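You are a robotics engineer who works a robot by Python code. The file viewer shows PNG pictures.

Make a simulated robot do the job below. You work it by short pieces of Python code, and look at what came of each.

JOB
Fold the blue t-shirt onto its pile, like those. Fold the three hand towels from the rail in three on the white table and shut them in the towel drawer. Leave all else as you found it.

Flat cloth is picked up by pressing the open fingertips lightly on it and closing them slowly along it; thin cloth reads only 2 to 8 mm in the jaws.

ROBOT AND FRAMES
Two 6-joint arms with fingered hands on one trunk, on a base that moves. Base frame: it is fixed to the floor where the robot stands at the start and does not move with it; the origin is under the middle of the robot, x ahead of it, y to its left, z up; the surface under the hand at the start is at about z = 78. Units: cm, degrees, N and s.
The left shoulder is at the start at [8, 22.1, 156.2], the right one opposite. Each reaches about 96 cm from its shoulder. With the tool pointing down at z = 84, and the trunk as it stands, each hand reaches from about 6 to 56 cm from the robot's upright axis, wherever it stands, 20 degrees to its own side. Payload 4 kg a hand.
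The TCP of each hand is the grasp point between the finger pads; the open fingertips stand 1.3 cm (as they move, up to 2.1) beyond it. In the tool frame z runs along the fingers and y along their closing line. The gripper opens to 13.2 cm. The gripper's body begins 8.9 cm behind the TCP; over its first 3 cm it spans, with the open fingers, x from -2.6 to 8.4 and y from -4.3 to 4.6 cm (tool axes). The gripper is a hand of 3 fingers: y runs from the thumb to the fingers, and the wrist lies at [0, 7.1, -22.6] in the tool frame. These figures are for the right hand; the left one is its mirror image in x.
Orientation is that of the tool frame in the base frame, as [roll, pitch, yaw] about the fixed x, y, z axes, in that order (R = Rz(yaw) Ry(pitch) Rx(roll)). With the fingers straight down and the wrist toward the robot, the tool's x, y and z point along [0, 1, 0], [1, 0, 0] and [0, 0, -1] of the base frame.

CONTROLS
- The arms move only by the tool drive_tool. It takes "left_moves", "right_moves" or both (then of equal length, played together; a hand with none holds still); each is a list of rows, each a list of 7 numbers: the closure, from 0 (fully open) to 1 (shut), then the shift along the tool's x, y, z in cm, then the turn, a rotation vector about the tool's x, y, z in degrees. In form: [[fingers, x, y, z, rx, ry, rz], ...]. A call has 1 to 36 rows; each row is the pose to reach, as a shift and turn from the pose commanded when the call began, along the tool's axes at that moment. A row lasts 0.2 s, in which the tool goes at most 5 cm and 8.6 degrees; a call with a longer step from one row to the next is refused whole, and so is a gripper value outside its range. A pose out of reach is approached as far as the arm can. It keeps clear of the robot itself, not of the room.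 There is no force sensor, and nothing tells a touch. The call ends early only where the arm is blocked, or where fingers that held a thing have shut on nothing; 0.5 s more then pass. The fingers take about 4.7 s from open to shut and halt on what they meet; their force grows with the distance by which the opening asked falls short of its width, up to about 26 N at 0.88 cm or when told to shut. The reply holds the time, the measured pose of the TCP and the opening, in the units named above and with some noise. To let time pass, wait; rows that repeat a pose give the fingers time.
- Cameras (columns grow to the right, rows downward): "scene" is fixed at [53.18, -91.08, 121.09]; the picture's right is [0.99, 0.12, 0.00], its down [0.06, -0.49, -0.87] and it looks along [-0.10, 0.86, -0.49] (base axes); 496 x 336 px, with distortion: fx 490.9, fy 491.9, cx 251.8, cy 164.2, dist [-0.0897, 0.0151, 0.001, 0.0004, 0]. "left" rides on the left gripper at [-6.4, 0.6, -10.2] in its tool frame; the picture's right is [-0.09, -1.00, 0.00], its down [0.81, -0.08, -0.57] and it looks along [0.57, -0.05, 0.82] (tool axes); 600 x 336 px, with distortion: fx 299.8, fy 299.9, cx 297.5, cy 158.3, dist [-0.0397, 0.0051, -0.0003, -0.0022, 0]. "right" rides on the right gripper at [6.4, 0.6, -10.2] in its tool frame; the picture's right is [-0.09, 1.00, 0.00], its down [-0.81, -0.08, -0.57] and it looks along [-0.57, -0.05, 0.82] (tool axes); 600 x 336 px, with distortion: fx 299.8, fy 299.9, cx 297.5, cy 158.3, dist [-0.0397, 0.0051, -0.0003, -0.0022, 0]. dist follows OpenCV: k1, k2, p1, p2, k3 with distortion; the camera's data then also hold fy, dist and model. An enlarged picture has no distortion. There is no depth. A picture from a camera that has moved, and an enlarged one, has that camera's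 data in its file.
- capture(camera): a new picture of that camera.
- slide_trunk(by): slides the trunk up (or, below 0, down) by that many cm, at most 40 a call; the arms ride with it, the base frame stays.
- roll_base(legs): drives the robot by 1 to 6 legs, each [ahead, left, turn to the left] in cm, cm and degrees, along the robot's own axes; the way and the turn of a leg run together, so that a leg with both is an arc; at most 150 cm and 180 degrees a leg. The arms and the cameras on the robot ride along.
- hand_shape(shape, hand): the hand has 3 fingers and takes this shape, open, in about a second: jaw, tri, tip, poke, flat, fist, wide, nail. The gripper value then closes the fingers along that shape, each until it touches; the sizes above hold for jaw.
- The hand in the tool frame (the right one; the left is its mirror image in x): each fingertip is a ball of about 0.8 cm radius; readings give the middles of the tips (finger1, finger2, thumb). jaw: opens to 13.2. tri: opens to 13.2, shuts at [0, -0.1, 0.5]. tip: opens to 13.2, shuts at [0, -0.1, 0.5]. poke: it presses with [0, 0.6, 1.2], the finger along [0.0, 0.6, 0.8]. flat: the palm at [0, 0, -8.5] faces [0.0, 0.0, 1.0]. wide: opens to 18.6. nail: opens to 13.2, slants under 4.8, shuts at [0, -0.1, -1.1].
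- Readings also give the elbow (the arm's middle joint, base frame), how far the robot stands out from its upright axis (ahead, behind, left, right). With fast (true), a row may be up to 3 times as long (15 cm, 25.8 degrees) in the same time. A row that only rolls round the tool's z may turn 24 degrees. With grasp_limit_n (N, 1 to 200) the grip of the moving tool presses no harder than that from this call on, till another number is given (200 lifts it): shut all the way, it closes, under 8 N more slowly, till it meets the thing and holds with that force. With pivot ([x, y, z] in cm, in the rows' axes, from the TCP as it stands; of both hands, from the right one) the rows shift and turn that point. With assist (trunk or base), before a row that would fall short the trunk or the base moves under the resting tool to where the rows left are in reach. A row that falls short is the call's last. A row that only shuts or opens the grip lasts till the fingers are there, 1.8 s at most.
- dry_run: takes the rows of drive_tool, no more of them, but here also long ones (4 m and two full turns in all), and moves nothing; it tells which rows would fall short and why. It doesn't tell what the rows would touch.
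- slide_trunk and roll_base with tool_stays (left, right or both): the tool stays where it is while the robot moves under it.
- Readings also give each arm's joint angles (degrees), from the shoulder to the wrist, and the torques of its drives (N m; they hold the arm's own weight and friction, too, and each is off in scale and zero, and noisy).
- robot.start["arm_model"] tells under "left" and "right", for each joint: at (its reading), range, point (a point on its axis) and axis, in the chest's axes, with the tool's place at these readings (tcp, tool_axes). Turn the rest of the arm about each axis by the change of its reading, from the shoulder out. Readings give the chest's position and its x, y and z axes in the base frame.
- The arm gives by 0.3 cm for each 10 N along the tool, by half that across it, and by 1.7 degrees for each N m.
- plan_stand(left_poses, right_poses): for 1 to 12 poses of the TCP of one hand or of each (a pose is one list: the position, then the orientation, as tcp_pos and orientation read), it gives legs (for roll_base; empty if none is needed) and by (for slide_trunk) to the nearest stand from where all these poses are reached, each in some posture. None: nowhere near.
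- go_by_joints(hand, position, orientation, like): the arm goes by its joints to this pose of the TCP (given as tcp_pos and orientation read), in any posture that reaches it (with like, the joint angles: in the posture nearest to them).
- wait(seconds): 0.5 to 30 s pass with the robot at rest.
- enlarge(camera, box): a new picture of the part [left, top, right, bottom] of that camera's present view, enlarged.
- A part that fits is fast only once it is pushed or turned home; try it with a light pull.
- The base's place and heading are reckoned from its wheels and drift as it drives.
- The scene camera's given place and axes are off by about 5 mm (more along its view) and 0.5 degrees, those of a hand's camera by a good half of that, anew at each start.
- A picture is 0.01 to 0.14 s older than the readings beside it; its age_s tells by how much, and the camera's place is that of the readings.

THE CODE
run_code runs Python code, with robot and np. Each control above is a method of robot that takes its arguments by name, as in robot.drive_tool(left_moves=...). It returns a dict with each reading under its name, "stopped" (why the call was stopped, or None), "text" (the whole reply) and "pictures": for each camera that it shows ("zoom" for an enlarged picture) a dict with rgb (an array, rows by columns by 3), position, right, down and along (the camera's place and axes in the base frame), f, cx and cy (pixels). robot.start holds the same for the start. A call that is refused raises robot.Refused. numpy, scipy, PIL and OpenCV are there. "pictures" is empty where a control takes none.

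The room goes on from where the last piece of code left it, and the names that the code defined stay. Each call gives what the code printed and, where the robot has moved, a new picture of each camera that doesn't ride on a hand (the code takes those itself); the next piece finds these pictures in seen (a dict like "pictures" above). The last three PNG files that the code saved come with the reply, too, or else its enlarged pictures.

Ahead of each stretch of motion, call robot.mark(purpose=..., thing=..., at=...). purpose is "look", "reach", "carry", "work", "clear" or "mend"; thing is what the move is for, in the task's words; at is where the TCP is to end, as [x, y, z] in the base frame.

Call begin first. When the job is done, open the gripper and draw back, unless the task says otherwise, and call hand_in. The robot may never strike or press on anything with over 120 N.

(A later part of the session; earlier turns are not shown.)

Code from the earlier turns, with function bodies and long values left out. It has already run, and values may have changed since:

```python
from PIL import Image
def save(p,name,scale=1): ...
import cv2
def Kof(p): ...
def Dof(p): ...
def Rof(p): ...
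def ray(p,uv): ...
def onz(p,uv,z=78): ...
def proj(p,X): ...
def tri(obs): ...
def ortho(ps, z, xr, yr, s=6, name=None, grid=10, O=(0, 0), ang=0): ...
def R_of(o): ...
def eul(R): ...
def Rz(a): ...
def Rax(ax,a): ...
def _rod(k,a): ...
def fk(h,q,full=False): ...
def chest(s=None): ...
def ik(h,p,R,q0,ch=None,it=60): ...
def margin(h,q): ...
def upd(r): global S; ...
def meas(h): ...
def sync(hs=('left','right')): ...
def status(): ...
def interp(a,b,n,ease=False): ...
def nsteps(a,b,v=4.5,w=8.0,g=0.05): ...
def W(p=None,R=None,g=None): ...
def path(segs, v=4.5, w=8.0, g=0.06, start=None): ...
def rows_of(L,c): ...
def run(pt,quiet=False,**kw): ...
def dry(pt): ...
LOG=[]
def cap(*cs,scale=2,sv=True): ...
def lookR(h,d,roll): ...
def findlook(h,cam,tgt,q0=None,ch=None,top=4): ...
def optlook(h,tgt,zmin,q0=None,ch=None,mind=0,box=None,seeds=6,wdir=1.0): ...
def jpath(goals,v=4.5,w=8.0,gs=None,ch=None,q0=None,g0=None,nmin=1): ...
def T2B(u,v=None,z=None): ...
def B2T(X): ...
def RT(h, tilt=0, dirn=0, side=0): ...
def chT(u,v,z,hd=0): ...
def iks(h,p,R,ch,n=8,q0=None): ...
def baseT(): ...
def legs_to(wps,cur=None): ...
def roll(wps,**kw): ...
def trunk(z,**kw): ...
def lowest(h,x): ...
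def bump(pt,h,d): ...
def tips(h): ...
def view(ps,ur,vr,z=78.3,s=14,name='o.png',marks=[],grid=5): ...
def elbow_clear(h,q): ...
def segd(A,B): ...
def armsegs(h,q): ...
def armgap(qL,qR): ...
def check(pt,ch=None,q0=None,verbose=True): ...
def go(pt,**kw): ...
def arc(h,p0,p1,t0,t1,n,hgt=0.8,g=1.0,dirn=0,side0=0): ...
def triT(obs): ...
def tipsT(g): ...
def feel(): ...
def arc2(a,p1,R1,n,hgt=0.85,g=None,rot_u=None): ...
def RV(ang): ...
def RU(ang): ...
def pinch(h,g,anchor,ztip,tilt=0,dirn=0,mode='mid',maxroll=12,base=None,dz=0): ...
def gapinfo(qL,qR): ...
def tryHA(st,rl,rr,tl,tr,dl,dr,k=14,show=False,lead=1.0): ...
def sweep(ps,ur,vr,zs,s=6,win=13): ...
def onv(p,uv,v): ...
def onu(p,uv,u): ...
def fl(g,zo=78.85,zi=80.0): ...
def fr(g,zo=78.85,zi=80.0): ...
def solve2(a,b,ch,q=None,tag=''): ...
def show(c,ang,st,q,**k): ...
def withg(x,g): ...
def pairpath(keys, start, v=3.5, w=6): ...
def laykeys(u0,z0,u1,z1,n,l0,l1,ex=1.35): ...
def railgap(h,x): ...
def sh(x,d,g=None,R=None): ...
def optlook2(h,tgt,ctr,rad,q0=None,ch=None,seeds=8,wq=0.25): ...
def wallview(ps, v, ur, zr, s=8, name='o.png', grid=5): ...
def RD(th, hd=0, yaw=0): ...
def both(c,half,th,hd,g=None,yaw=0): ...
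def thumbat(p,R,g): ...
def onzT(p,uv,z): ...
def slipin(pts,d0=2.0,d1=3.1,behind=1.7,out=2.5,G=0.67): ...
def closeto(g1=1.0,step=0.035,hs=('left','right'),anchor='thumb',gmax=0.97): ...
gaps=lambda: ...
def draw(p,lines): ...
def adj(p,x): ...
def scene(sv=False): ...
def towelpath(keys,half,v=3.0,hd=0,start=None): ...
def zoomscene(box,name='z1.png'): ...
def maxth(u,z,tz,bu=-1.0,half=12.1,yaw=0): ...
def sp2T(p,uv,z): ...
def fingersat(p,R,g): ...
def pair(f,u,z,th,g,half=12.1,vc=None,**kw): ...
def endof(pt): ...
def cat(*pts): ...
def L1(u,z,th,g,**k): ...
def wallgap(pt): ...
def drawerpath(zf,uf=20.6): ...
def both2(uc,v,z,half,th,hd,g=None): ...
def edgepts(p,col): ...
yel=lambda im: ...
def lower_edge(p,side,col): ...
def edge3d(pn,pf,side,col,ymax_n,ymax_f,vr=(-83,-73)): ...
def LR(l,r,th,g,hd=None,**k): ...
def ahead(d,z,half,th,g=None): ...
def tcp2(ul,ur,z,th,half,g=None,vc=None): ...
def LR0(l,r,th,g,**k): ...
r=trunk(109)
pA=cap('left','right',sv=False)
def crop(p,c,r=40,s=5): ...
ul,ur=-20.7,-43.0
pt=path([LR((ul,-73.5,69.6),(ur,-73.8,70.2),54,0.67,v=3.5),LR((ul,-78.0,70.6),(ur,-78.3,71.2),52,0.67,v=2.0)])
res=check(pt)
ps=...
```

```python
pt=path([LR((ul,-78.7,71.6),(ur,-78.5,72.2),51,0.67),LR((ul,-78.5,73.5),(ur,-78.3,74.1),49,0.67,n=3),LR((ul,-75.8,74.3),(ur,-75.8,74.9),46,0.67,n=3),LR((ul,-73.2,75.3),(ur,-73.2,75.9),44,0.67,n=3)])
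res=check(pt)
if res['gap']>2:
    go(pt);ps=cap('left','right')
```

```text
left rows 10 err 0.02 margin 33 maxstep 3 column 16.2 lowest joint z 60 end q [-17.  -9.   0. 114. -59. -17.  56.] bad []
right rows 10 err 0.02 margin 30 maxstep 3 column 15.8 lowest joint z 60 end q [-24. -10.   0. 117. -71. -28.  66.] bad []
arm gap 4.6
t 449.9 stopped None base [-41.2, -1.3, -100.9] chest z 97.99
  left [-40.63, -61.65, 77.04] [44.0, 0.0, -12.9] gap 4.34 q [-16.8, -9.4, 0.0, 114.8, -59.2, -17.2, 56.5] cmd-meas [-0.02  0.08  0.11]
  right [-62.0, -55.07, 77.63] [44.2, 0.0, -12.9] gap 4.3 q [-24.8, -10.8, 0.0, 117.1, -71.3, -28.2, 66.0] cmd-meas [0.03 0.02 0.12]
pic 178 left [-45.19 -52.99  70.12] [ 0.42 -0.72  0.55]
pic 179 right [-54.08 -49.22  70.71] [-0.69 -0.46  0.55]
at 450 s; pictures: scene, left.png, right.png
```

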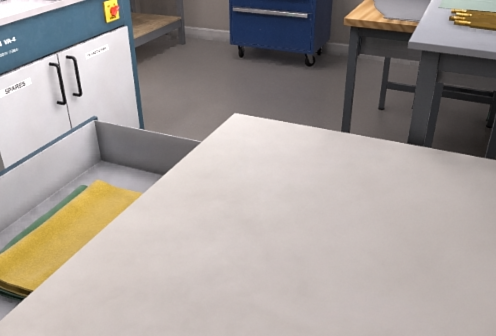

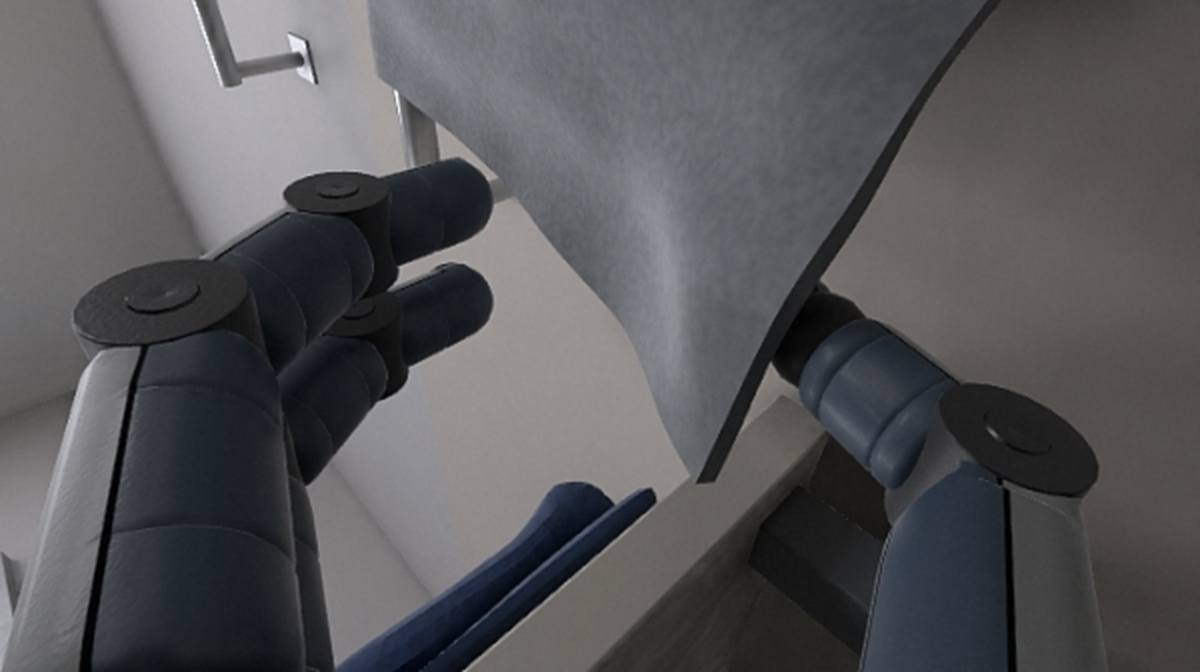

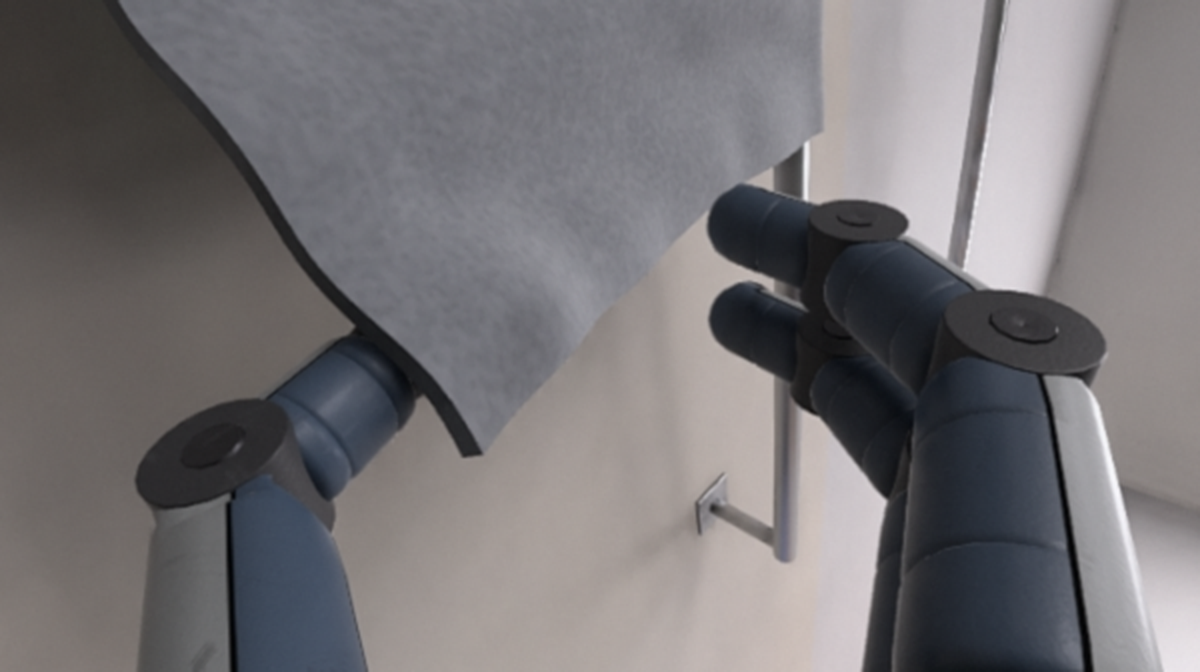

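```python
pt=closeto()
pt={h:v+[v[-1]]*2 for h,v in pt.items()}
go(pt);feel();ps=cap('left','right')
```

```text
t 453.4 stopped None base [-41.2, -1.3, -100.9] chest z 97.99
  left [-40.92, -63.05, 75.68] [43.9, 0.0, -12.9] gap 0.53 q [-16.1, -7.6, 0.0, 110.7, -65.0, -15.5, 62.6] cmd-meas [-0.05  0.09  0.09]
  right [-62.27, -56.45, 76.24] [44.2, 0.0, -12.9] gap 0.86 q [-23.7, -9.1, 0.0, 113.3, -74.5, -26.5, 69.9] cmd-meas [-0.02  0.01  0.13]
left tips [[-21.87, -72.2, 76.37], [-19.51, -71.98, 76.35], [-20.64, -72.75, 75.33]] cmd-meas z 0.09 tq [0.07, 8.64, 0.32, 8.08, -0.15, 0.51, -0.23] ft [[-1.16, 0.58, 0.4], [1.2, 0.6, 0.35], [0.02, -0.6, 0.09]] gap 0.53
right tips [[-41.86, -71.87, 76.94], [-44.27, -71.99, 76.83], [-43.0, -72.52, 75.86]] cmd-meas z 0.13 tq [-0.87, 5.7, 0.18, 7.87, -0.4, 0.31, 0.07] ft [[1.2, 0.66, 0.34], [-1.21, 0.62, 0.22], [0.02, -0.51, -0.04]] gap 0.86
pic 180 left [-45.49 -54.37  68.76] [ 0.42 -0.72  0.55]
pic 181 right [-54.36 -50.61  69.31] [-0.69 -0.46  0.55]
at 454 s; pictures: scene, left.png, right.png
```

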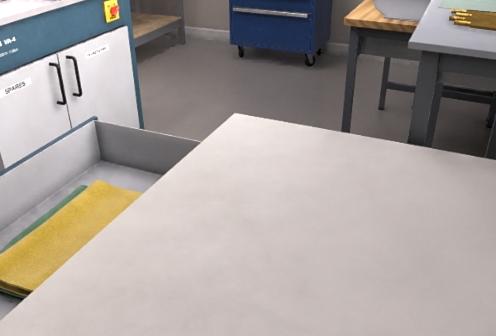

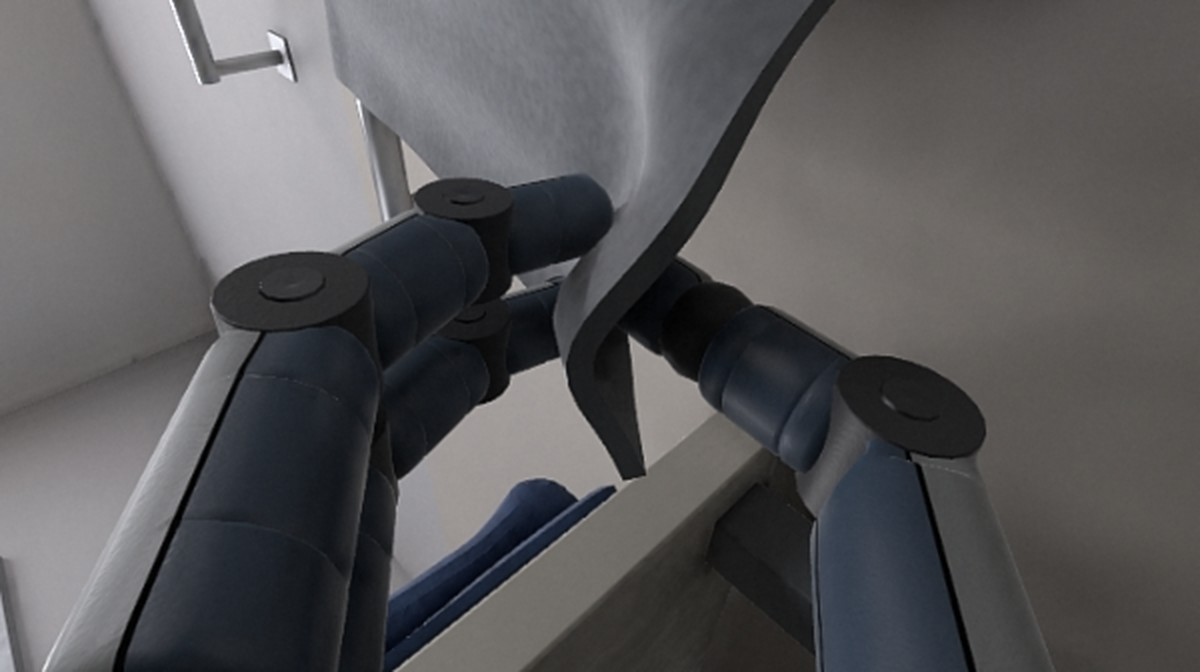

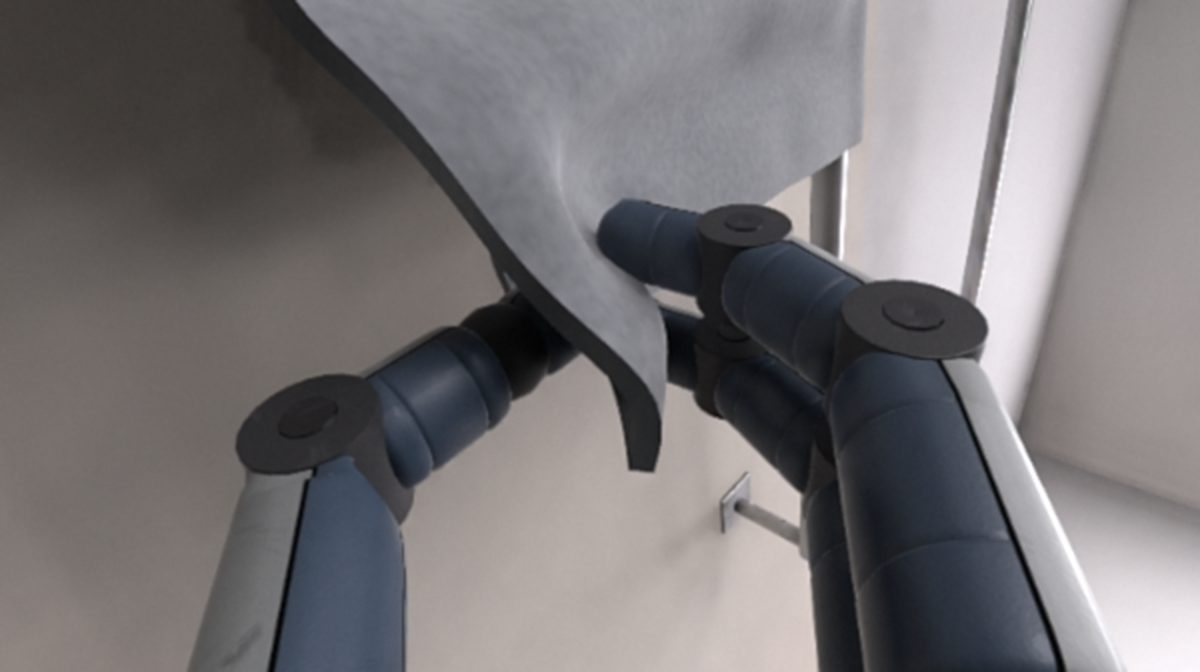

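```python
robot.mark(purpose='carry',thing='grey hand towel',at=T2B(-33.5,-64,146).tolist())
H=11.75
pt=path([ahead(52,85.6,H,58)],v=2.5)
res=check(pt)
r=go(pt) if res['gap']>2 else None
if r and not r['stopped']:
    r=trunk(128);pA=cap('left','right',sv=False)
    r=trunk(158);ps=cap('left','right',sv=False)
    Image.fromarray(np.vstack([np.hstack([pA[0]['rgb'],pA[1]['rgb']]),np.hstack([ps[0]['rgb'],ps[1]['rgb']])])).save('a.png')
```

```text
left rows 6 err 0.01 margin 4 maxstep 15 column 15.3 lowest joint z 60 end q [-26. -13.   0. 143. -32. -53.  25.] bad []
right rows 6 err 0.00 margin 4 maxstep 12 column 15.2 lowest joint z 60 end q [-26. -13.   0. 143. -32. -53.  25.] bad []
arm gap 4.7
t 456.3 stopped None base [-41.2, -1.3, -100.9] chest z 97.99
  left [-39.52, -54.68, 85.54] [58.0, 0.1, -10.8] gap 0.53 q [-25.6, -14.0, 0.0, 143.7, -32.4, -53.2, 24.7] cmd-meas [0.03 0.1  0.06]
  right [-62.51, -50.12, 85.45] [57.9, 0.0, -10.7] gap 0.86 q [-26.8, -13.9, 0.0, 143.4, -33.5, -53.4, 25.5] cmd-meas [-0.06 -0.02  0.15]
t 460.8 stopped None base [-41.2, -1.3, -100.9] chest z 127.95
  left [-39.53, -54.71, 115.54] [58.0, 0.1, -10.8] gap 0.52 q [-25.6, -14.0, 0.0, 143.8, -32.4, -53.3, 24.6] cmd-meas [0. 0. 0.]
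  right [-62.51, -50.22, 115.39] [58.0, -0.1, -10.8] gap 0.86 q [-26.8, -13.8, 0.0, 143.3, -33.4, -53.4, 25.4] cmd-meas [0. 0. 0.]
pic 182 left [-44.11 -44.75 110.68] [ 0.43 -0.82  0.39]
pic 183 right [-54.57 -42.66 110.48] [-0.7  -0.6   0.39]
t 465.3 stopped None base [-41.2, -1.3, -100.9] chest z 158.04
  left [-39.57, -54.66, 145.56] [58.0, 0.1, -10.8] gap 0.52 q [-25.7, -14.1, 0.0, 143.7, -32.6, -53.2, 24.9] cmd-meas [0. 0. 0.]
  right [-62.56, -50.16, 145.4] [58.0, -0.1, -10.7] gap 0.86 q [-26.7, -14.0, 0.0, 143.3, -33.5, -53.2, 25.6] cmd-meas [0. 0. 0.]
pic 184 left [-44.17 -44.77 140.66] [ 0.43 -0.82  0.39]
pic 185 right [-54.61 -42.66 140.49] [-0.7  -0.6   0.39]
at 466 s; pictures: scene, a.png
```

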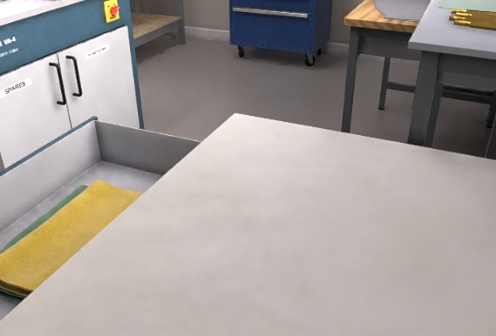

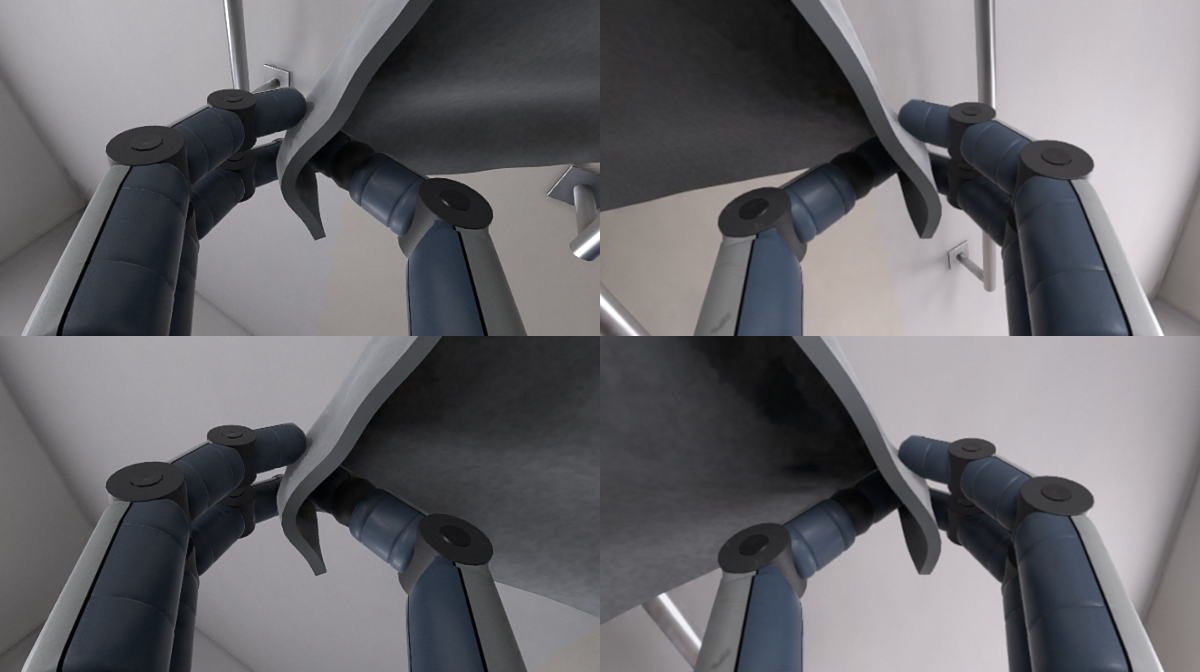

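```python
VC=-21.5
robot.mark(purpose='carry',thing='grey hand towel',at=T2B(63,VC,97).tolist())
r=roll([(-11,VC,0)])
pt=towelpath([(34,VC,134,70),(30.5,VC,127,77),(30.5,VC,123,82)],H,v=2.8)
res=check(pt)
if res['gap']>2 and not r['stopped']:
    go(pt);sp=scene(sv=True)
```

```text
legs [[28.8, 13.8, 83.9]]
t 470.8 stopped None base [-17.07, -17.26, -17.7] chest z 158.05
  left [36.23, -21.76, 145.59] [58.0, 0.1, 72.3] gap 0.53 q [-25.7, -14.0, 0.0, 143.7, -32.5, -53.3, 24.8] cmd-meas [0. 0. 0.]
  right [29.07, -44.04, 145.49] [58.0, 0.0, 72.5] gap 0.83 q [-26.7, -13.8, 0.0, 143.3, -33.4, -53.4, 25.4] cmd-meas [0. 0. 0.]
baseT [-11.28 -21.5   -0.7 ]
left rows 10 err 0.00 margin 3 maxstep 4 column 15.4 lowest joint z 121 end q [-44. -37.   0. 135. -45. -59.  55.] bad []
right rows 10 err 0.00 margin 4 maxstep 4 column 15.1 lowest joint z 121 end q [-44. -37.   0. 135. -43. -58.  54.] bad []
arm gap 5.6
t 473.7 stopped None base [-17.06, -17.26, -17.7] chest z 158.04
  left [26.2, -18.25, 123.04] [81.8, -0.1, 72.9] gap 0.52 q [-44.8, -38.2, 0.0, 135.5, -45.3, -58.4, 56.0] cmd-meas [ 0.12  0.01 -0.04]
  right [19.35, -40.7, 123.03] [81.8, 0.0, 73.0] gap 0.82 q [-45.6, -37.0, 0.0, 135.0, -44.7, -58.4, 55.0] cmd-meas [ 0.1  -0.01 -0.03]
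at 474 s; pictures: scene, scene.png
```

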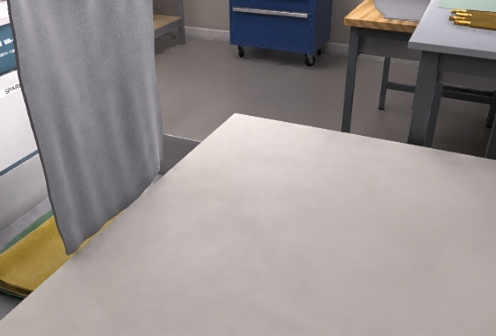

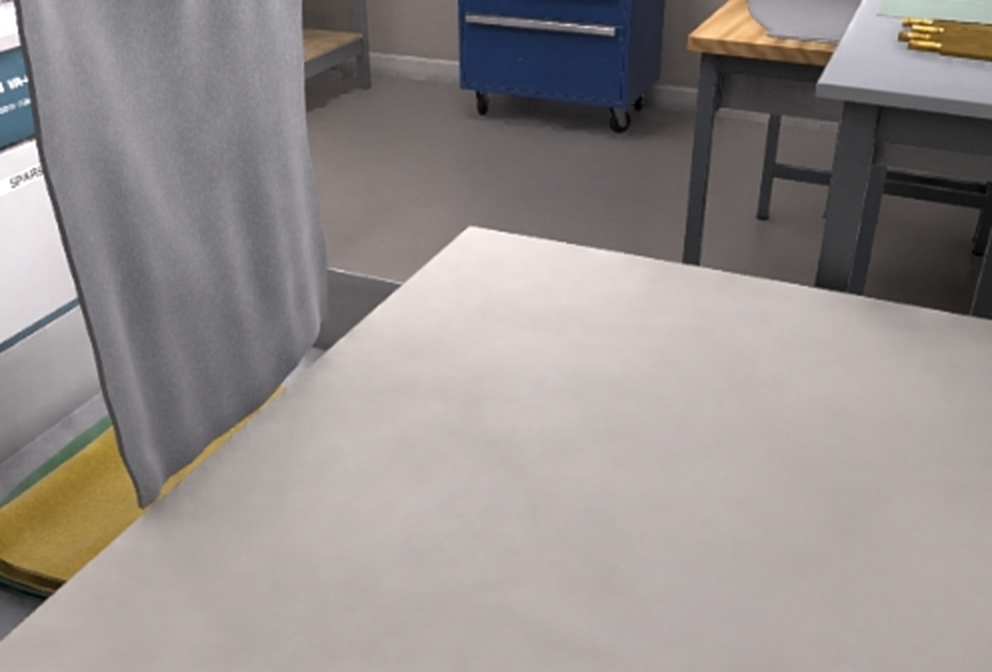

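```python
for uv in [(143,507),(165,478),(250,408),(318,335)]:
    print(uv,[np.round(onu(sp,np.array(uv)/2,u),1).reshape(3).tolist() for u in (31,32,33,34)])
```

```text
(143, 507) [[31.0, -32.6, 75.0], [32.0, -33.4, 76.0], [33.0, -34.3, 77.0], [34.0, -35.2, 78.0]]
(165, 478) [[31.0, -29.9, 75.8], [32.0, -30.8, 76.8], [33.0, -31.8, 77.8], [34.0, -32.7, 78.7]]
(250, 408) [[31.0, -19.4, 75.4], [32.0, -20.5, 76.4], [33.0, -21.7, 77.4], [34.0, -22.8, 78.4]]
(318, 335) [[31.0, -8.8, 76.7], [32.0, -10.2, 77.7], [33.0, -11.5, 78.6], [34.0, -12.9, 79.6]]
at 474 s; pictures: none, as the robot has not moved
```

```python
pt=towelpath([(29.6,VC,119.4,85),(38,VC,119.4,95),(47,VC,117.2,108),(51.5,VC,111.5,120),(52,VC,105,130)],H,v=2.6)
res=check(pt)
if res['gap']>2 and go(pt):
    b=baseT();roll([(-1.6,b[1]-0.1,b[2])])
    feel();sp=scene();
    im=draw(sp,[([B2T(t)+[0,0,-0.8],B2T(t)+[0,0,0.8]],(255,0,0)) for h in ['left','right'] for t in tips(h)])
    Image.fromarray(im).resize((1488,1008),Image.LANCZOS).save('a.png');view([sp],(20,80),(-50,10),78.3,14,'o.png')
```

```text
left rows 16 err 0.00 margin 14 maxstep 9 column 14.9 lowest joint z 120 end q [-13.   9.   0.  93.  -2. -92.  13.] bad []
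right rows 16 err 0.00 margin 14 maxstep 9 column 14.7 lowest joint z 120 end q [-14.  10.   0.  92.  -2. -92.  13.] bad []
arm gap 5.7
t 480.8 stopped None base [-17.06, -17.26, -17.7] chest z 158.05
  left [46.86, -24.54, 105.01] [130.1, 0.0, 73.0] gap 0.52 q [-12.9, 7.9, 0.0, 94.6, -2.4, -92.6, 13.3] cmd-meas [ 0.02  0.01 -0.01]
  right [39.96, -47.03, 104.99] [130.0, 0.0, 73.1] gap 0.82 q [-14.6, 8.8, 0.0, 93.4, -2.4, -92.3, 13.5] cmd-meas [0.05 0.03 0.01]
legs [[9.7, 0.0, 0.0]]
t 483.1 stopped None base [-7.67, -20.3, -17.9] chest z 158.05
  left [55.76, -27.49, 105.15] [130.0, -0.1, 73.0] gap 0.52 q [-12.9, 7.8, 0.0, 94.7, -2.4, -92.7, 13.3] cmd-meas [0. 0. 0.]
  right [48.92, -49.99, 105.12] [130.0, 0.0, 73.1] gap 0.82 q [-14.6, 8.8, 0.0, 93.3, -2.4, -92.4, 13.5] cmd-meas [0. 0. 0.]
baseT [ -1.4  -21.66  -0.9 ]
left tips [[62.02, -11.18, 105.33], [62.01, -8.79, 105.39], [61.04, -9.97, 104.63]] cmd-meas z 0.00 tq [0.82, 13.83, -0.1, 8.28, 0.1, 0.63, -0.32] ft [[-1.19, 0.56, 0.39], [1.2, 0.6, 0.35], [0.02, -0.6, 0.09]] gap 0.52
right tips [[62.05, -32.31, 105.49], [61.97, -34.71, 105.45], [61.04, -33.48, 104.76]] cmd-meas z 0.00 tq [-0.28, 11.72, 0.16, 7.35, -0.01, 0.46, 0.01] ft [[1.19, 0.7, 0.26], [-1.21, 0.62, 0.22], [0.02, -0.51, -0.04]] gap 0.82
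at 483 s; pictures: scene, a.png, o.png
```

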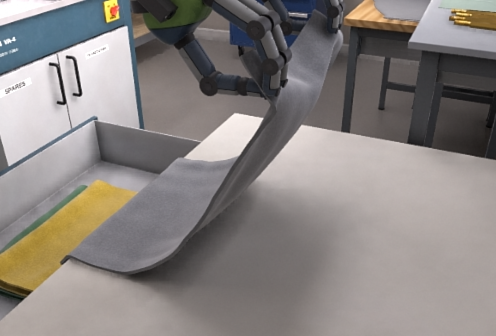

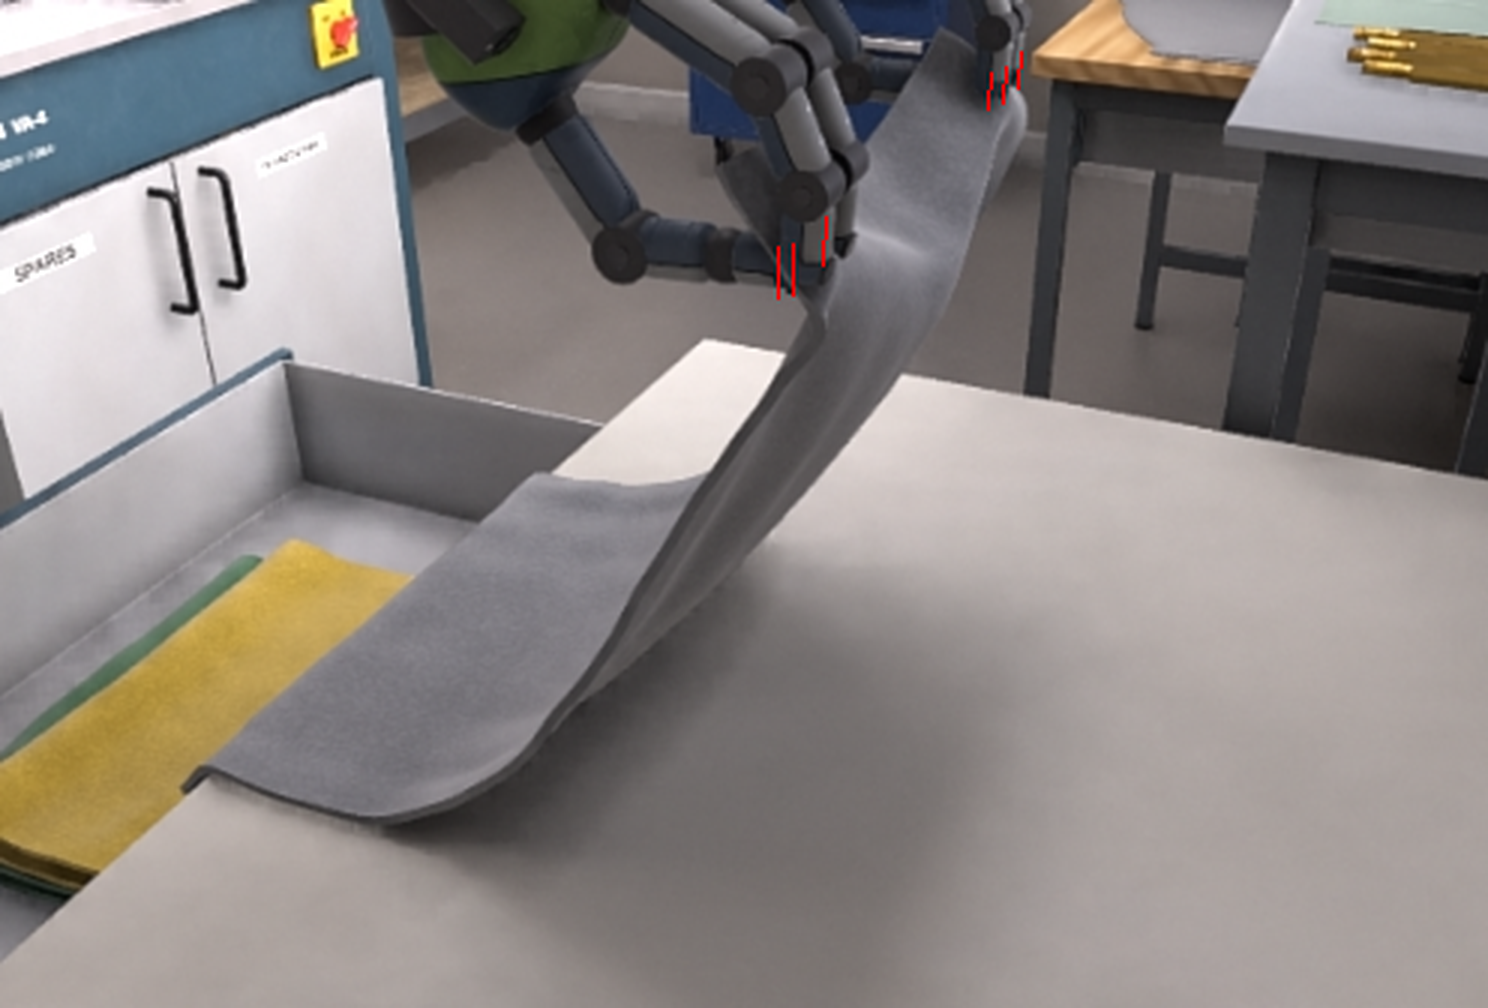

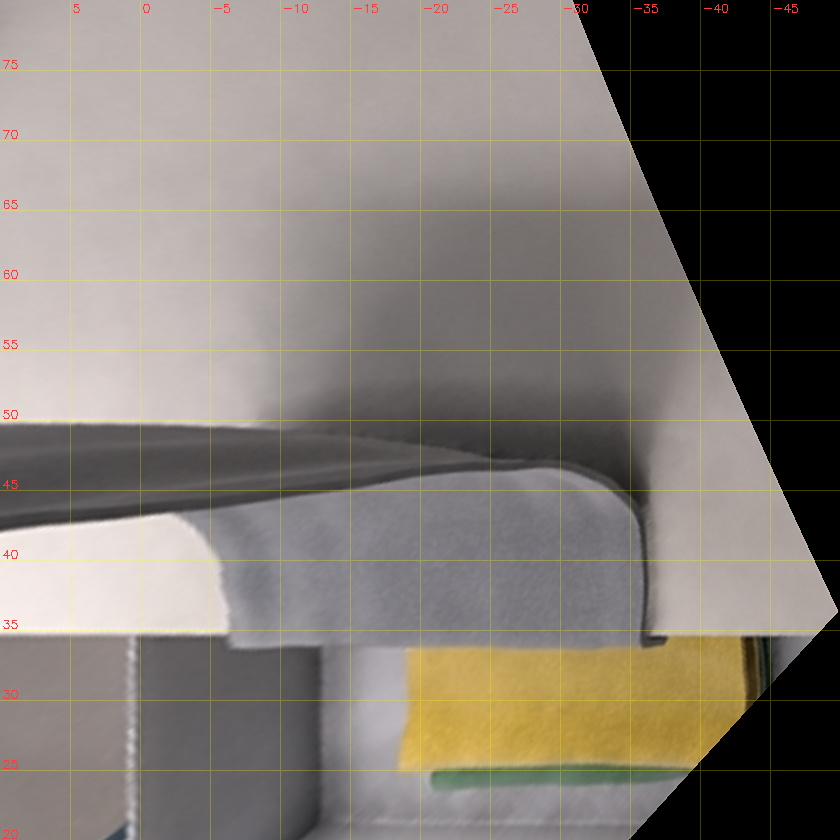

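```python
px=[(205,770),(300,803),(385,822),(460,797),(520,762),(580,690),(640,590),(720,465),(790,365),(818,328),(795,280),(720,170)]
X=np.array([np.array(onv(sp,np.array(q)/3,-36.1)).reshape(3) for q in px]);d=np.linalg.norm(np.diff(X,axis=0),axis=1);print(X[:,[0,2]].round(1).tolist(),'len',d.sum(),'beyond grip',d[-1])
robot.mark(purpose='work',thing='grey hand towel',at=T2B(51,VC,80.8).tolist())
trunk(148.5)
VC=-21.8
pt=towelpath([(61.3,VC,90,134),(59.0,VC,86.6,136),(55.3,VC,84,135),(51.8,VC,81.3,133)],H,v=2.0)
res=check(pt)
go(pt);feel()
sp=scene(sv=True);view([sp],(25,75),(-45,5),78.8,16,'o.png')
```

```text
[[34.4, 78.3], [39.7, 78.3], [44.3, 78.9], [48.4, 81.8], [51.5, 84.6], [54.4, 88.9], [57.1, 93.9], [60.1, 99.3], [62.4, 103.1], [63.3, 104.4], [62.6, 105.7], [60.3, 108.6]] len 47.40996876926946 beyond grip 3.6890390088130918
t 485.4 stopped None base [-7.67, -20.3, -17.9] chest z 148.54
  left [55.92, -27.55, 95.5] [130.1, -0.1, 73.0] gap 0.52 q [-12.9, 7.8, 0.0, 94.6, -2.4, -92.6, 13.4] cmd-meas [0. 0. 0.]
  right [49.09, -50.08, 95.56] [130.1, 0.0, 73.1] gap 0.82 q [-14.5, 8.9, 0.0, 93.3, -2.4, -92.4, 13.4] cmd-meas [0. 0. 0.]
left rows 12 err 0.02 margin 24 maxstep 4 column 17.3 lowest joint z 102 end q [-17.  -3.   0.  84.  -2. -74.  18.] bad []
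right rows 12 err 0.02 margin 24 maxstep 4 column 17.1 lowest joint z 102 end q [-17.  -2.   0.  83.  -2. -74.  17.] bad []
arm gap 5.7
t 488.5 stopped None base [-7.67, -20.3, -17.9] chest z 148.54
  left [46.59, -24.76, 81.26] [133.0, 0.1, 73.1] gap 0.52 q [-16.3, -3.4, 0.0, 84.6, -2.0, -74.4, 17.6] cmd-meas [0.01 0.   0.04]
  right [39.69, -47.2, 81.22] [133.0, -0.1, 72.9] gap 0.82 q [-17.9, -2.5, 0.0, 83.5, -2.1, -74.3, 17.7] cmd-meas [ 0.04 -0.03  0.08]
left tips [[52.46, -11.25, 81.41], [52.46, -8.86, 81.46], [51.45, -10.04, 80.76]] cmd-meas z 0.04 tq [0.84, 8.67, 0.66, 7.38, 0.06, 0.4, -0.23] ft [[-1.19, 0.56, 0.39], [1.2, 0.6, 0.35], [0.02, -0.6, 0.09]] gap 0.52
right tips [[52.43, -32.35, 81.56], [52.34, -34.74, 81.52], [51.38, -33.51, 80.87]] cmd-meas z 0.08 tq [-0.17, 6.26, 0.02, 7.35, 0.03, 0.32, 0.03] ft [[1.19, 0.7, 0.26], [-1.21, 0.62, 0.22], [0.02, -0.51, -0.04]] gap 0.82
at 488 s; pictures: scene, scene.png, o.png
```

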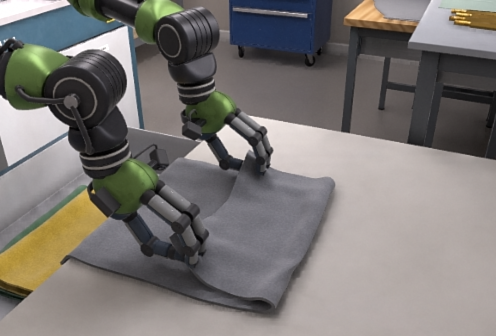

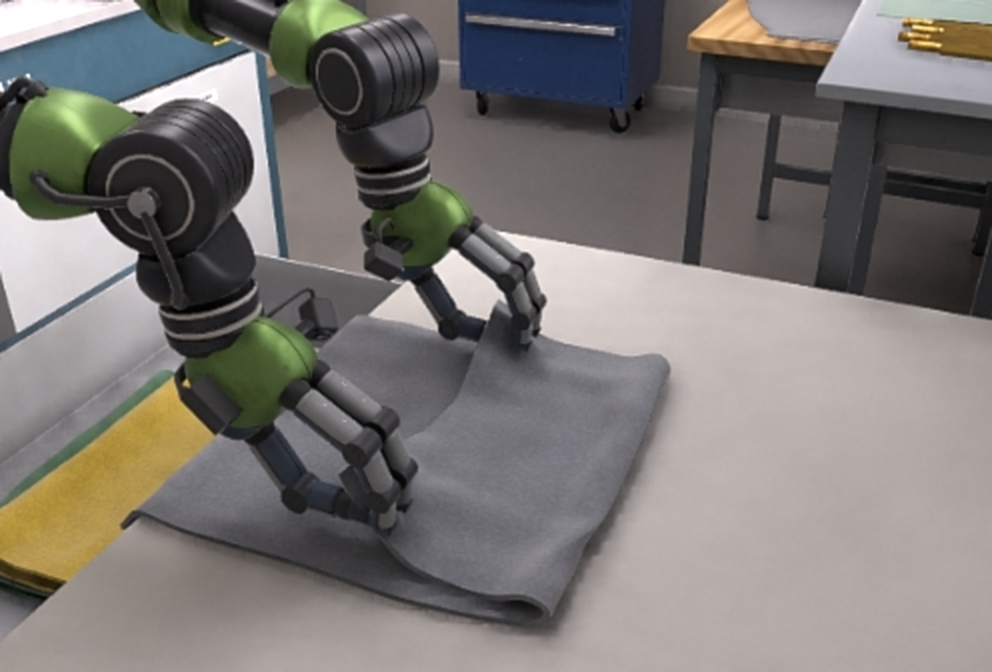

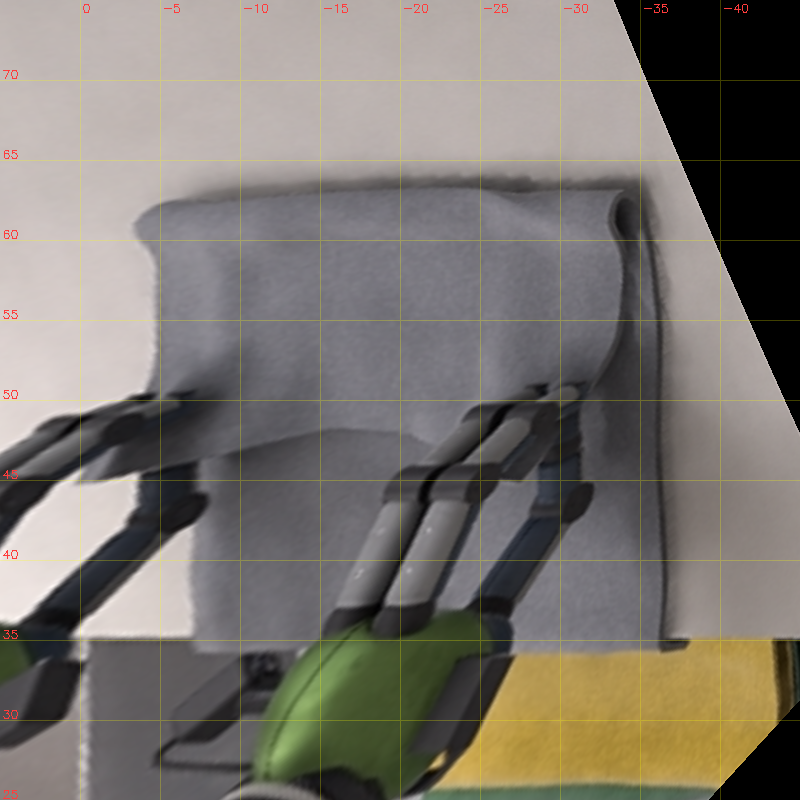

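```python
pt=path([tcp2(51.4,51.5,80.8,133,12.2)],v=0.6)
go(pt,quiet=True)
robot.mark(purpose='clear',thing='grey hand towel',at=T2B(46,VC,83).tolist())
p2=path([pair(thumbat,51.0,79.95,133,0.76,half=12.2),pair(thumbat,44.8,80.2,133,0.66,half=12.2,v=2.0)])
go(p2,quiet=True)
robot.mark(purpose='reach',thing='grey hand towel',at=T2B(33,VC,77).tolist())
pt=path([pair(thumbat,32.5,80.6,124,0.6,half=12,v=4),pair(thumbat,29.8,78,116,0.55,half=12,v=3),pair(thumbat,30.2,73.3,106,0.5,half=12,v=2.5)])
res=check(pt)
go(pt);feel();ps=cap('left','right');sp=scene();view([sp],(25,75),(-45,5),78.8,16,'o.png')
```

```text
left rows 8 err 0.02 margin 33 maxstep 15 column 14.7 lowest joint z 90 end q [-64. -28.   0.  82. -44. -47.  93.] bad []
right rows 8 err 0.02 margin 33 maxstep 15 column 14.6 lowest joint z 90 end q [-63. -28.   0.  82. -44. -45.  91.] bad []
arm gap 6.2
t 493.7 stopped None base [-7.67, -20.3, -17.9] chest z 148.54
  left [26.7, -18.4, 77.4] [106.0, 0.1, 73.0] gap 6.53 q [-65.2, -28.2, 0.0, 82.0, -43.8, -47.5, 94.7] cmd-meas [ 0.07 -0.03  0.01]
  right [19.72, -41.3, 77.34] [105.9, -0.1, 73.1] gap 6.5 q [-64.4, -27.6, 0.0, 81.5, -44.0, -46.2, 92.7] cmd-meas [ 0.04 -0.08  0.07]
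left tips [[32.51, -10.97, 81.05], [32.5, -8.6, 81.29], [30.15, -9.81, 73.25]] cmd-meas z 0.01 tq [0.56, -1.26, 0.54, 5.76, -0.31, -0.05, -0.3] ft [[-1.19, 3.95, 0.53], [1.18, 4.18, 0.45], [-0.01, -4.2, 0.41]] gap 6.53
right tips [[32.57, -32.53, 81.12], [32.56, -34.87, 81.02], [30.2, -33.72, 73.22]] cmd-meas z 0.07 tq [-0.7, -2.27, 0.04, 5.42, -0.59, -0.22, 0.11] ft [[1.2, 4.08, 0.54], [-1.14, 3.99, 0.55], [0.0, -4.16, 0.42]] gap 6.5
pic 186 left [ 15.64 -21.75  80.77] [ 0.91  0.32 -0.28]
pic 187 right [ 12.38 -32.44  80.65] [ 0.57 -0.77 -0.28]
at 494 s; pictures: scene, left.png, right.png, o.png
```

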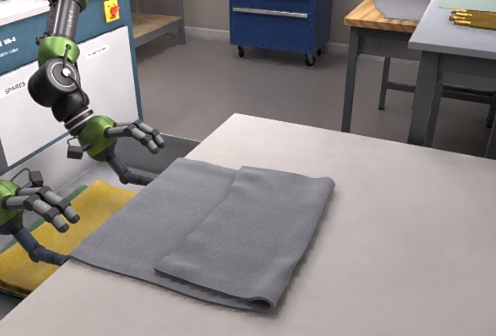

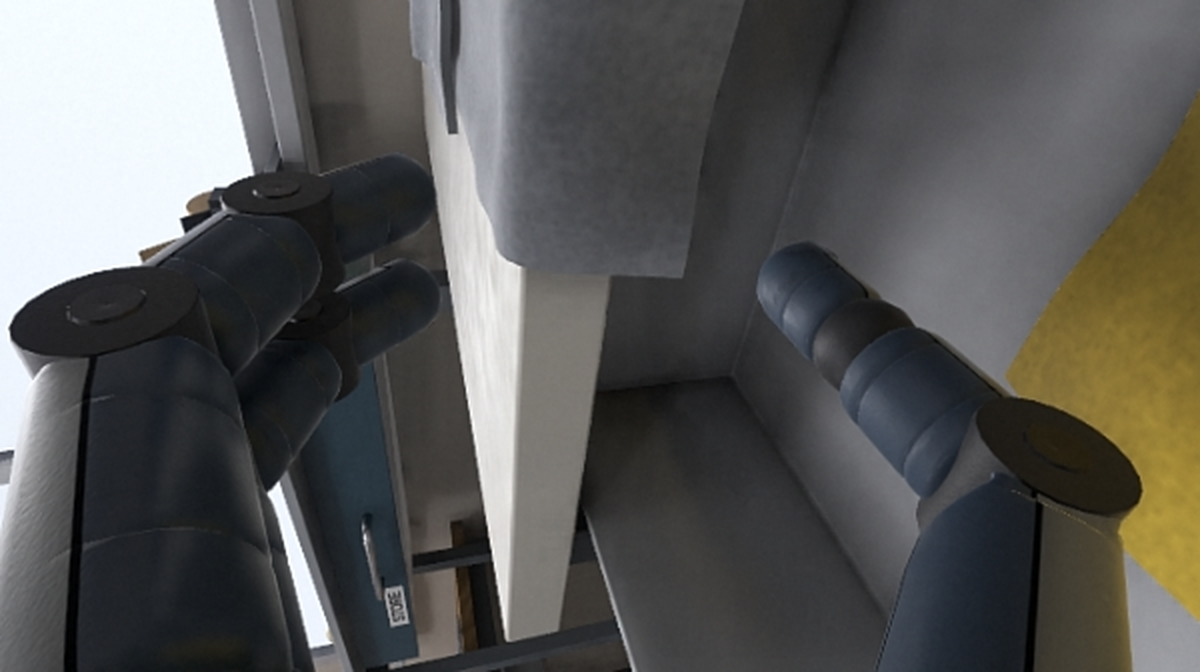

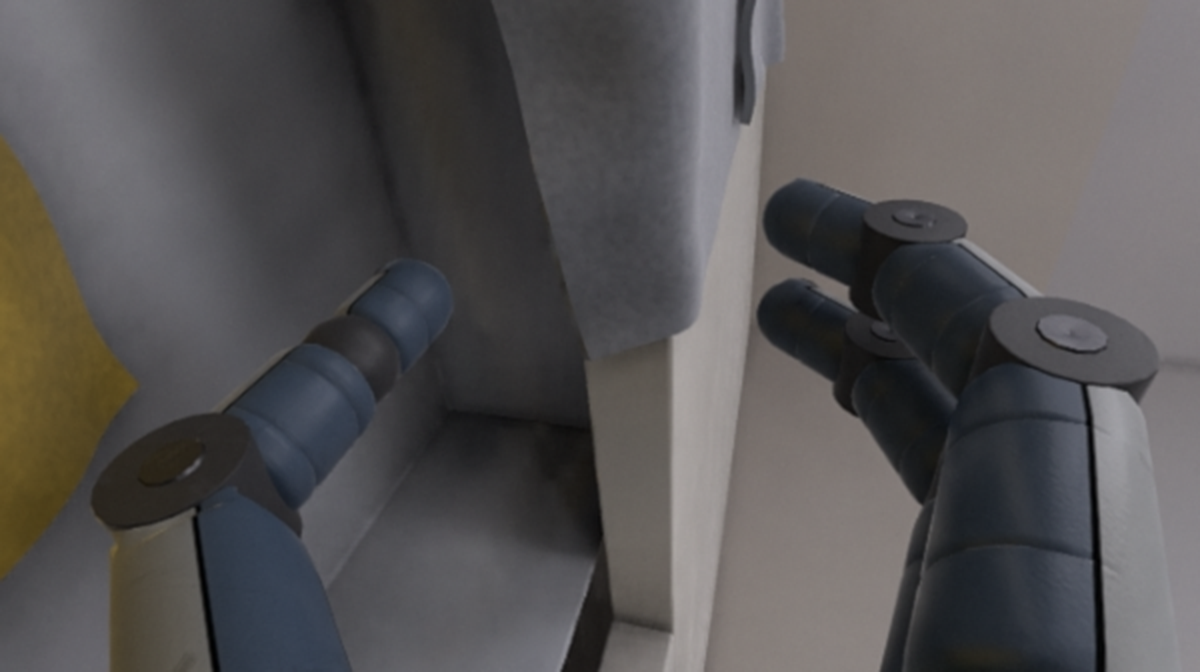

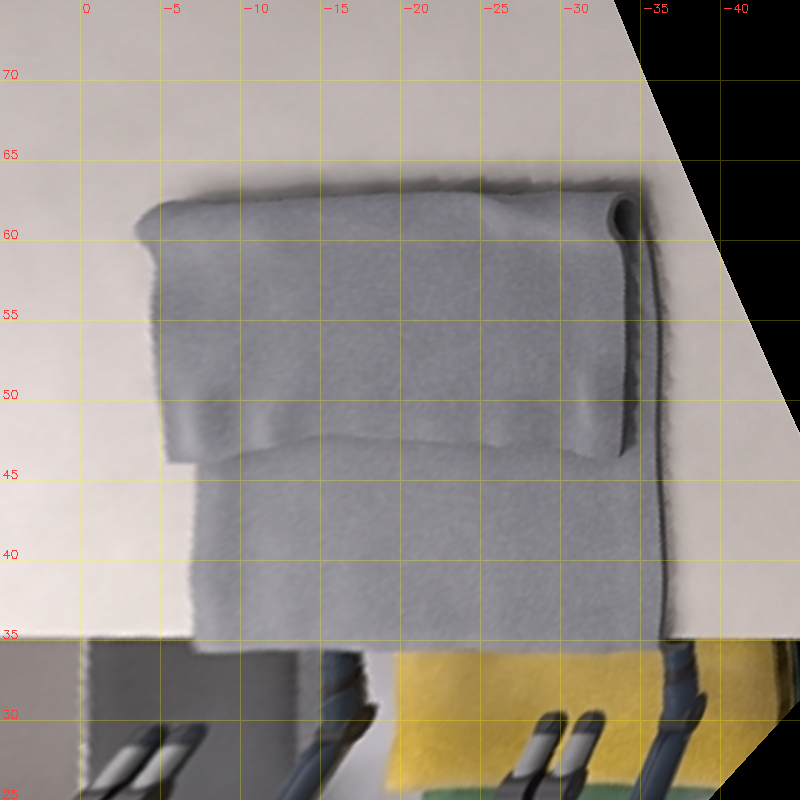

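```python
pA=ps
for uv in [(683,277),(700,170),(742,10)]:
    print('L',uv,[np.round(onu(ps[0],np.array(uv)/2,u),1).reshape(3).tolist() for u in (32.5,33.3,34)])
for uv in [(589,359),(550,225),(497,10)]:
    print('R',uv,[np.round(onu(ps[1],np.array(uv)/2,u),1).reshape(3).tolist() for u in (32.5,33.3,34)])
print('edge lower',sp2T(ps[0],(609,282),75.4),sp2T(ps[1],(586,365),75.4),'upper',sp2T(ps[0],(524,272),78),sp2T(ps[1],(670,342),78))
print('side at edge',[np.round(onu(ps[0],np.array((520,264))/2,34.4),1)],[np.round(onu(ps[1],np.array((680,333))/2,34.4),1)])
print('R corner',triT([(ps[1],(589/2,359/2)),(LOG[-1][1],(589/2,359/2)),(sp,(61.5,264))]))
z=zoomscene([40,235,100,285])
```

```text
L (683, 277) [[32.5, -8.9, 74.6], [33.3, -8.4, 74.1], [34.0, -7.9, 73.8]]
L (700, 170) [[32.5, -11.6, 74.7], [33.3, -11.3, 74.3], [34.0, -11.0, 73.9]]
L (742, 10) [[32.5, -14.8, 74.5], [33.3, -14.7, 74.1], [34.0, -14.6, 73.7]]
R (589, 359) [[32.5, -37.0, 76.4], [33.3, -37.7, 76.1], [34.0, -38.3, 75.8]]
R (550, 225) [[32.5, -33.3, 75.8], [33.3, -33.7, 75.5], [34.0, -34.0, 75.2]]
R (497, 10) [[32.5, -28.9, 75.4], [33.3, -29.0, 75.1], [34.0, -29.1, 74.7]]
edge lower [[35.3 -7.1 75.4]] [[ 34.7 -39.2  75.4]] upper [[35.  -7.8 78. ]] [[ 34.9 -38.1  78. ]]
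side at edge [array([[34.4, -8.4, 78.2]])] [array([[ 34.4, -37.4,  78.4]])]
R corner (array([ 32.32, -36.53,  76.48]), array([0.26, 0.26, 0.53]))
at 494 s; pictures: z1.png
```

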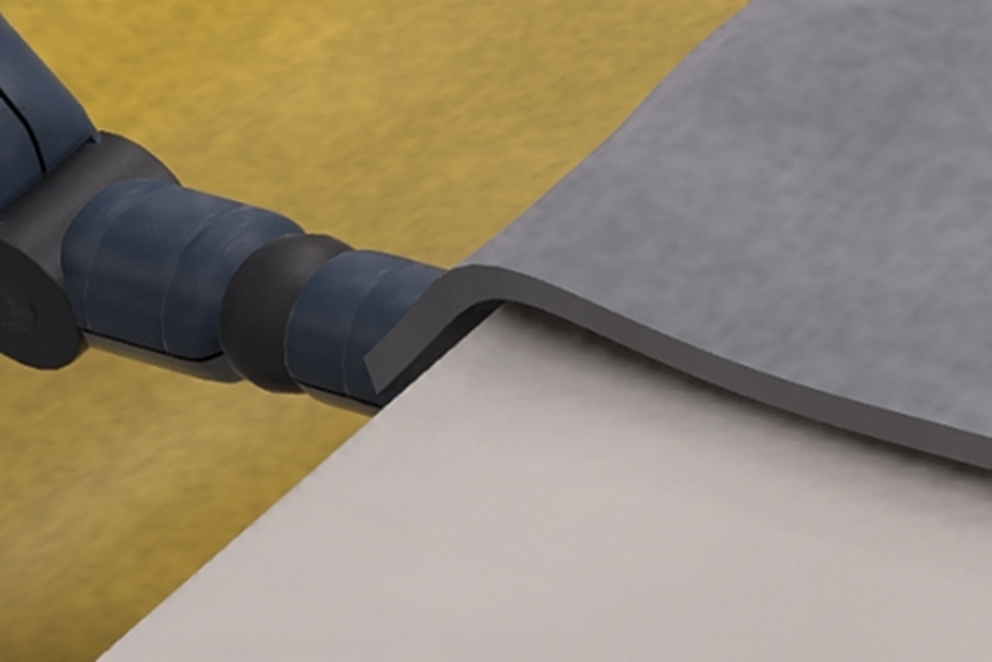

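```python
vl,vr=-10.7,-34.3
pt=path([LR0((31.8,vl,72.6),(31.8,vr,73.4),99,0.48),LR0((34.9,vl,72.8),(34.4,vr,73.8),91,0.5),LR0((34.7,vl,74.15),(34.2,vr,74.4),88,0.57),LR0((33.7,vl,74.9),(33.7,vr,75.1),88,0.61),LR0((33.5,vl,76.2),(33.7,vr,76.3),92,0.69),LR0((33.3,vl,77.6),(33.7,vr,77.6),102,0.77)],g=0.05,v=1.2,w=6)
res=check(pt);print(wallgap(pt))
go(pt);feel();ps=cap('left','right')
```

```text
left rows 12 err 0.00 margin 38 maxstep 12 column 16.9 lowest joint z 84 end q [-59. -27.   0.  84. -47. -47.  90.] bad []
right rows 12 err 0.01 margin 38 maxstep 14 column 17.0 lowest joint z 84 end q [-53. -28.   0.  84. -47. -41.  85.] bad []
arm gap 5.8
[(np.float64(6.8), 7, 2), (np.float64(6.4), 6, 1)]
t 496.7 stopped None base [-7.67, -20.3, -17.9] chest z 148.54
  left [28.78, -19.99, 79.98] [102.2, 0.1, 72.8] gap 3.07 q [-59.9, -27.8, 0.0, 84.5, -47.2, -46.6, 90.9] cmd-meas [ 0.06 -0.02  0.03]
  right [22.26, -42.63, 79.95] [102.0, 0.3, 72.9] gap 3.11 q [-55.0, -28.1, 0.0, 84.5, -47.6, -42.9, 86.3] cmd-meas [ 0.07 -0.06  0.06]
left tips [[34.32, -11.89, 82.09], [34.33, -9.52, 82.02], [33.24, -10.73, 77.59]] cmd-meas z 0.03 tq [0.64, -0.86, 0.49, 5.96, -0.29, 0.15, -0.21] ft [[-1.19, 2.26, 0.49], [1.18, 2.2, 0.51], [-0.02, -2.36, 0.38]] gap 3.07
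right tips [[34.74, -33.06, 82.12], [34.74, -35.35, 82.11], [33.72, -34.28, 77.53]] cmd-meas z 0.06 tq [-0.16, -2.98, 0.21, 5.82, -0.43, -0.02, 0.08] ft [[1.19, 2.33, 0.51], [-1.1, 2.31, 0.52], [-0.01, -2.37, 0.47]] gap 3.11
pic 188 left [ 17.52 -23.23  82.72] [ 0.92  0.31 -0.23]
pic 189 right [ 14.75 -33.67  82.55] [ 0.59 -0.78 -0.22]
at 497 s; pictures: scene, left.png, right.png
```

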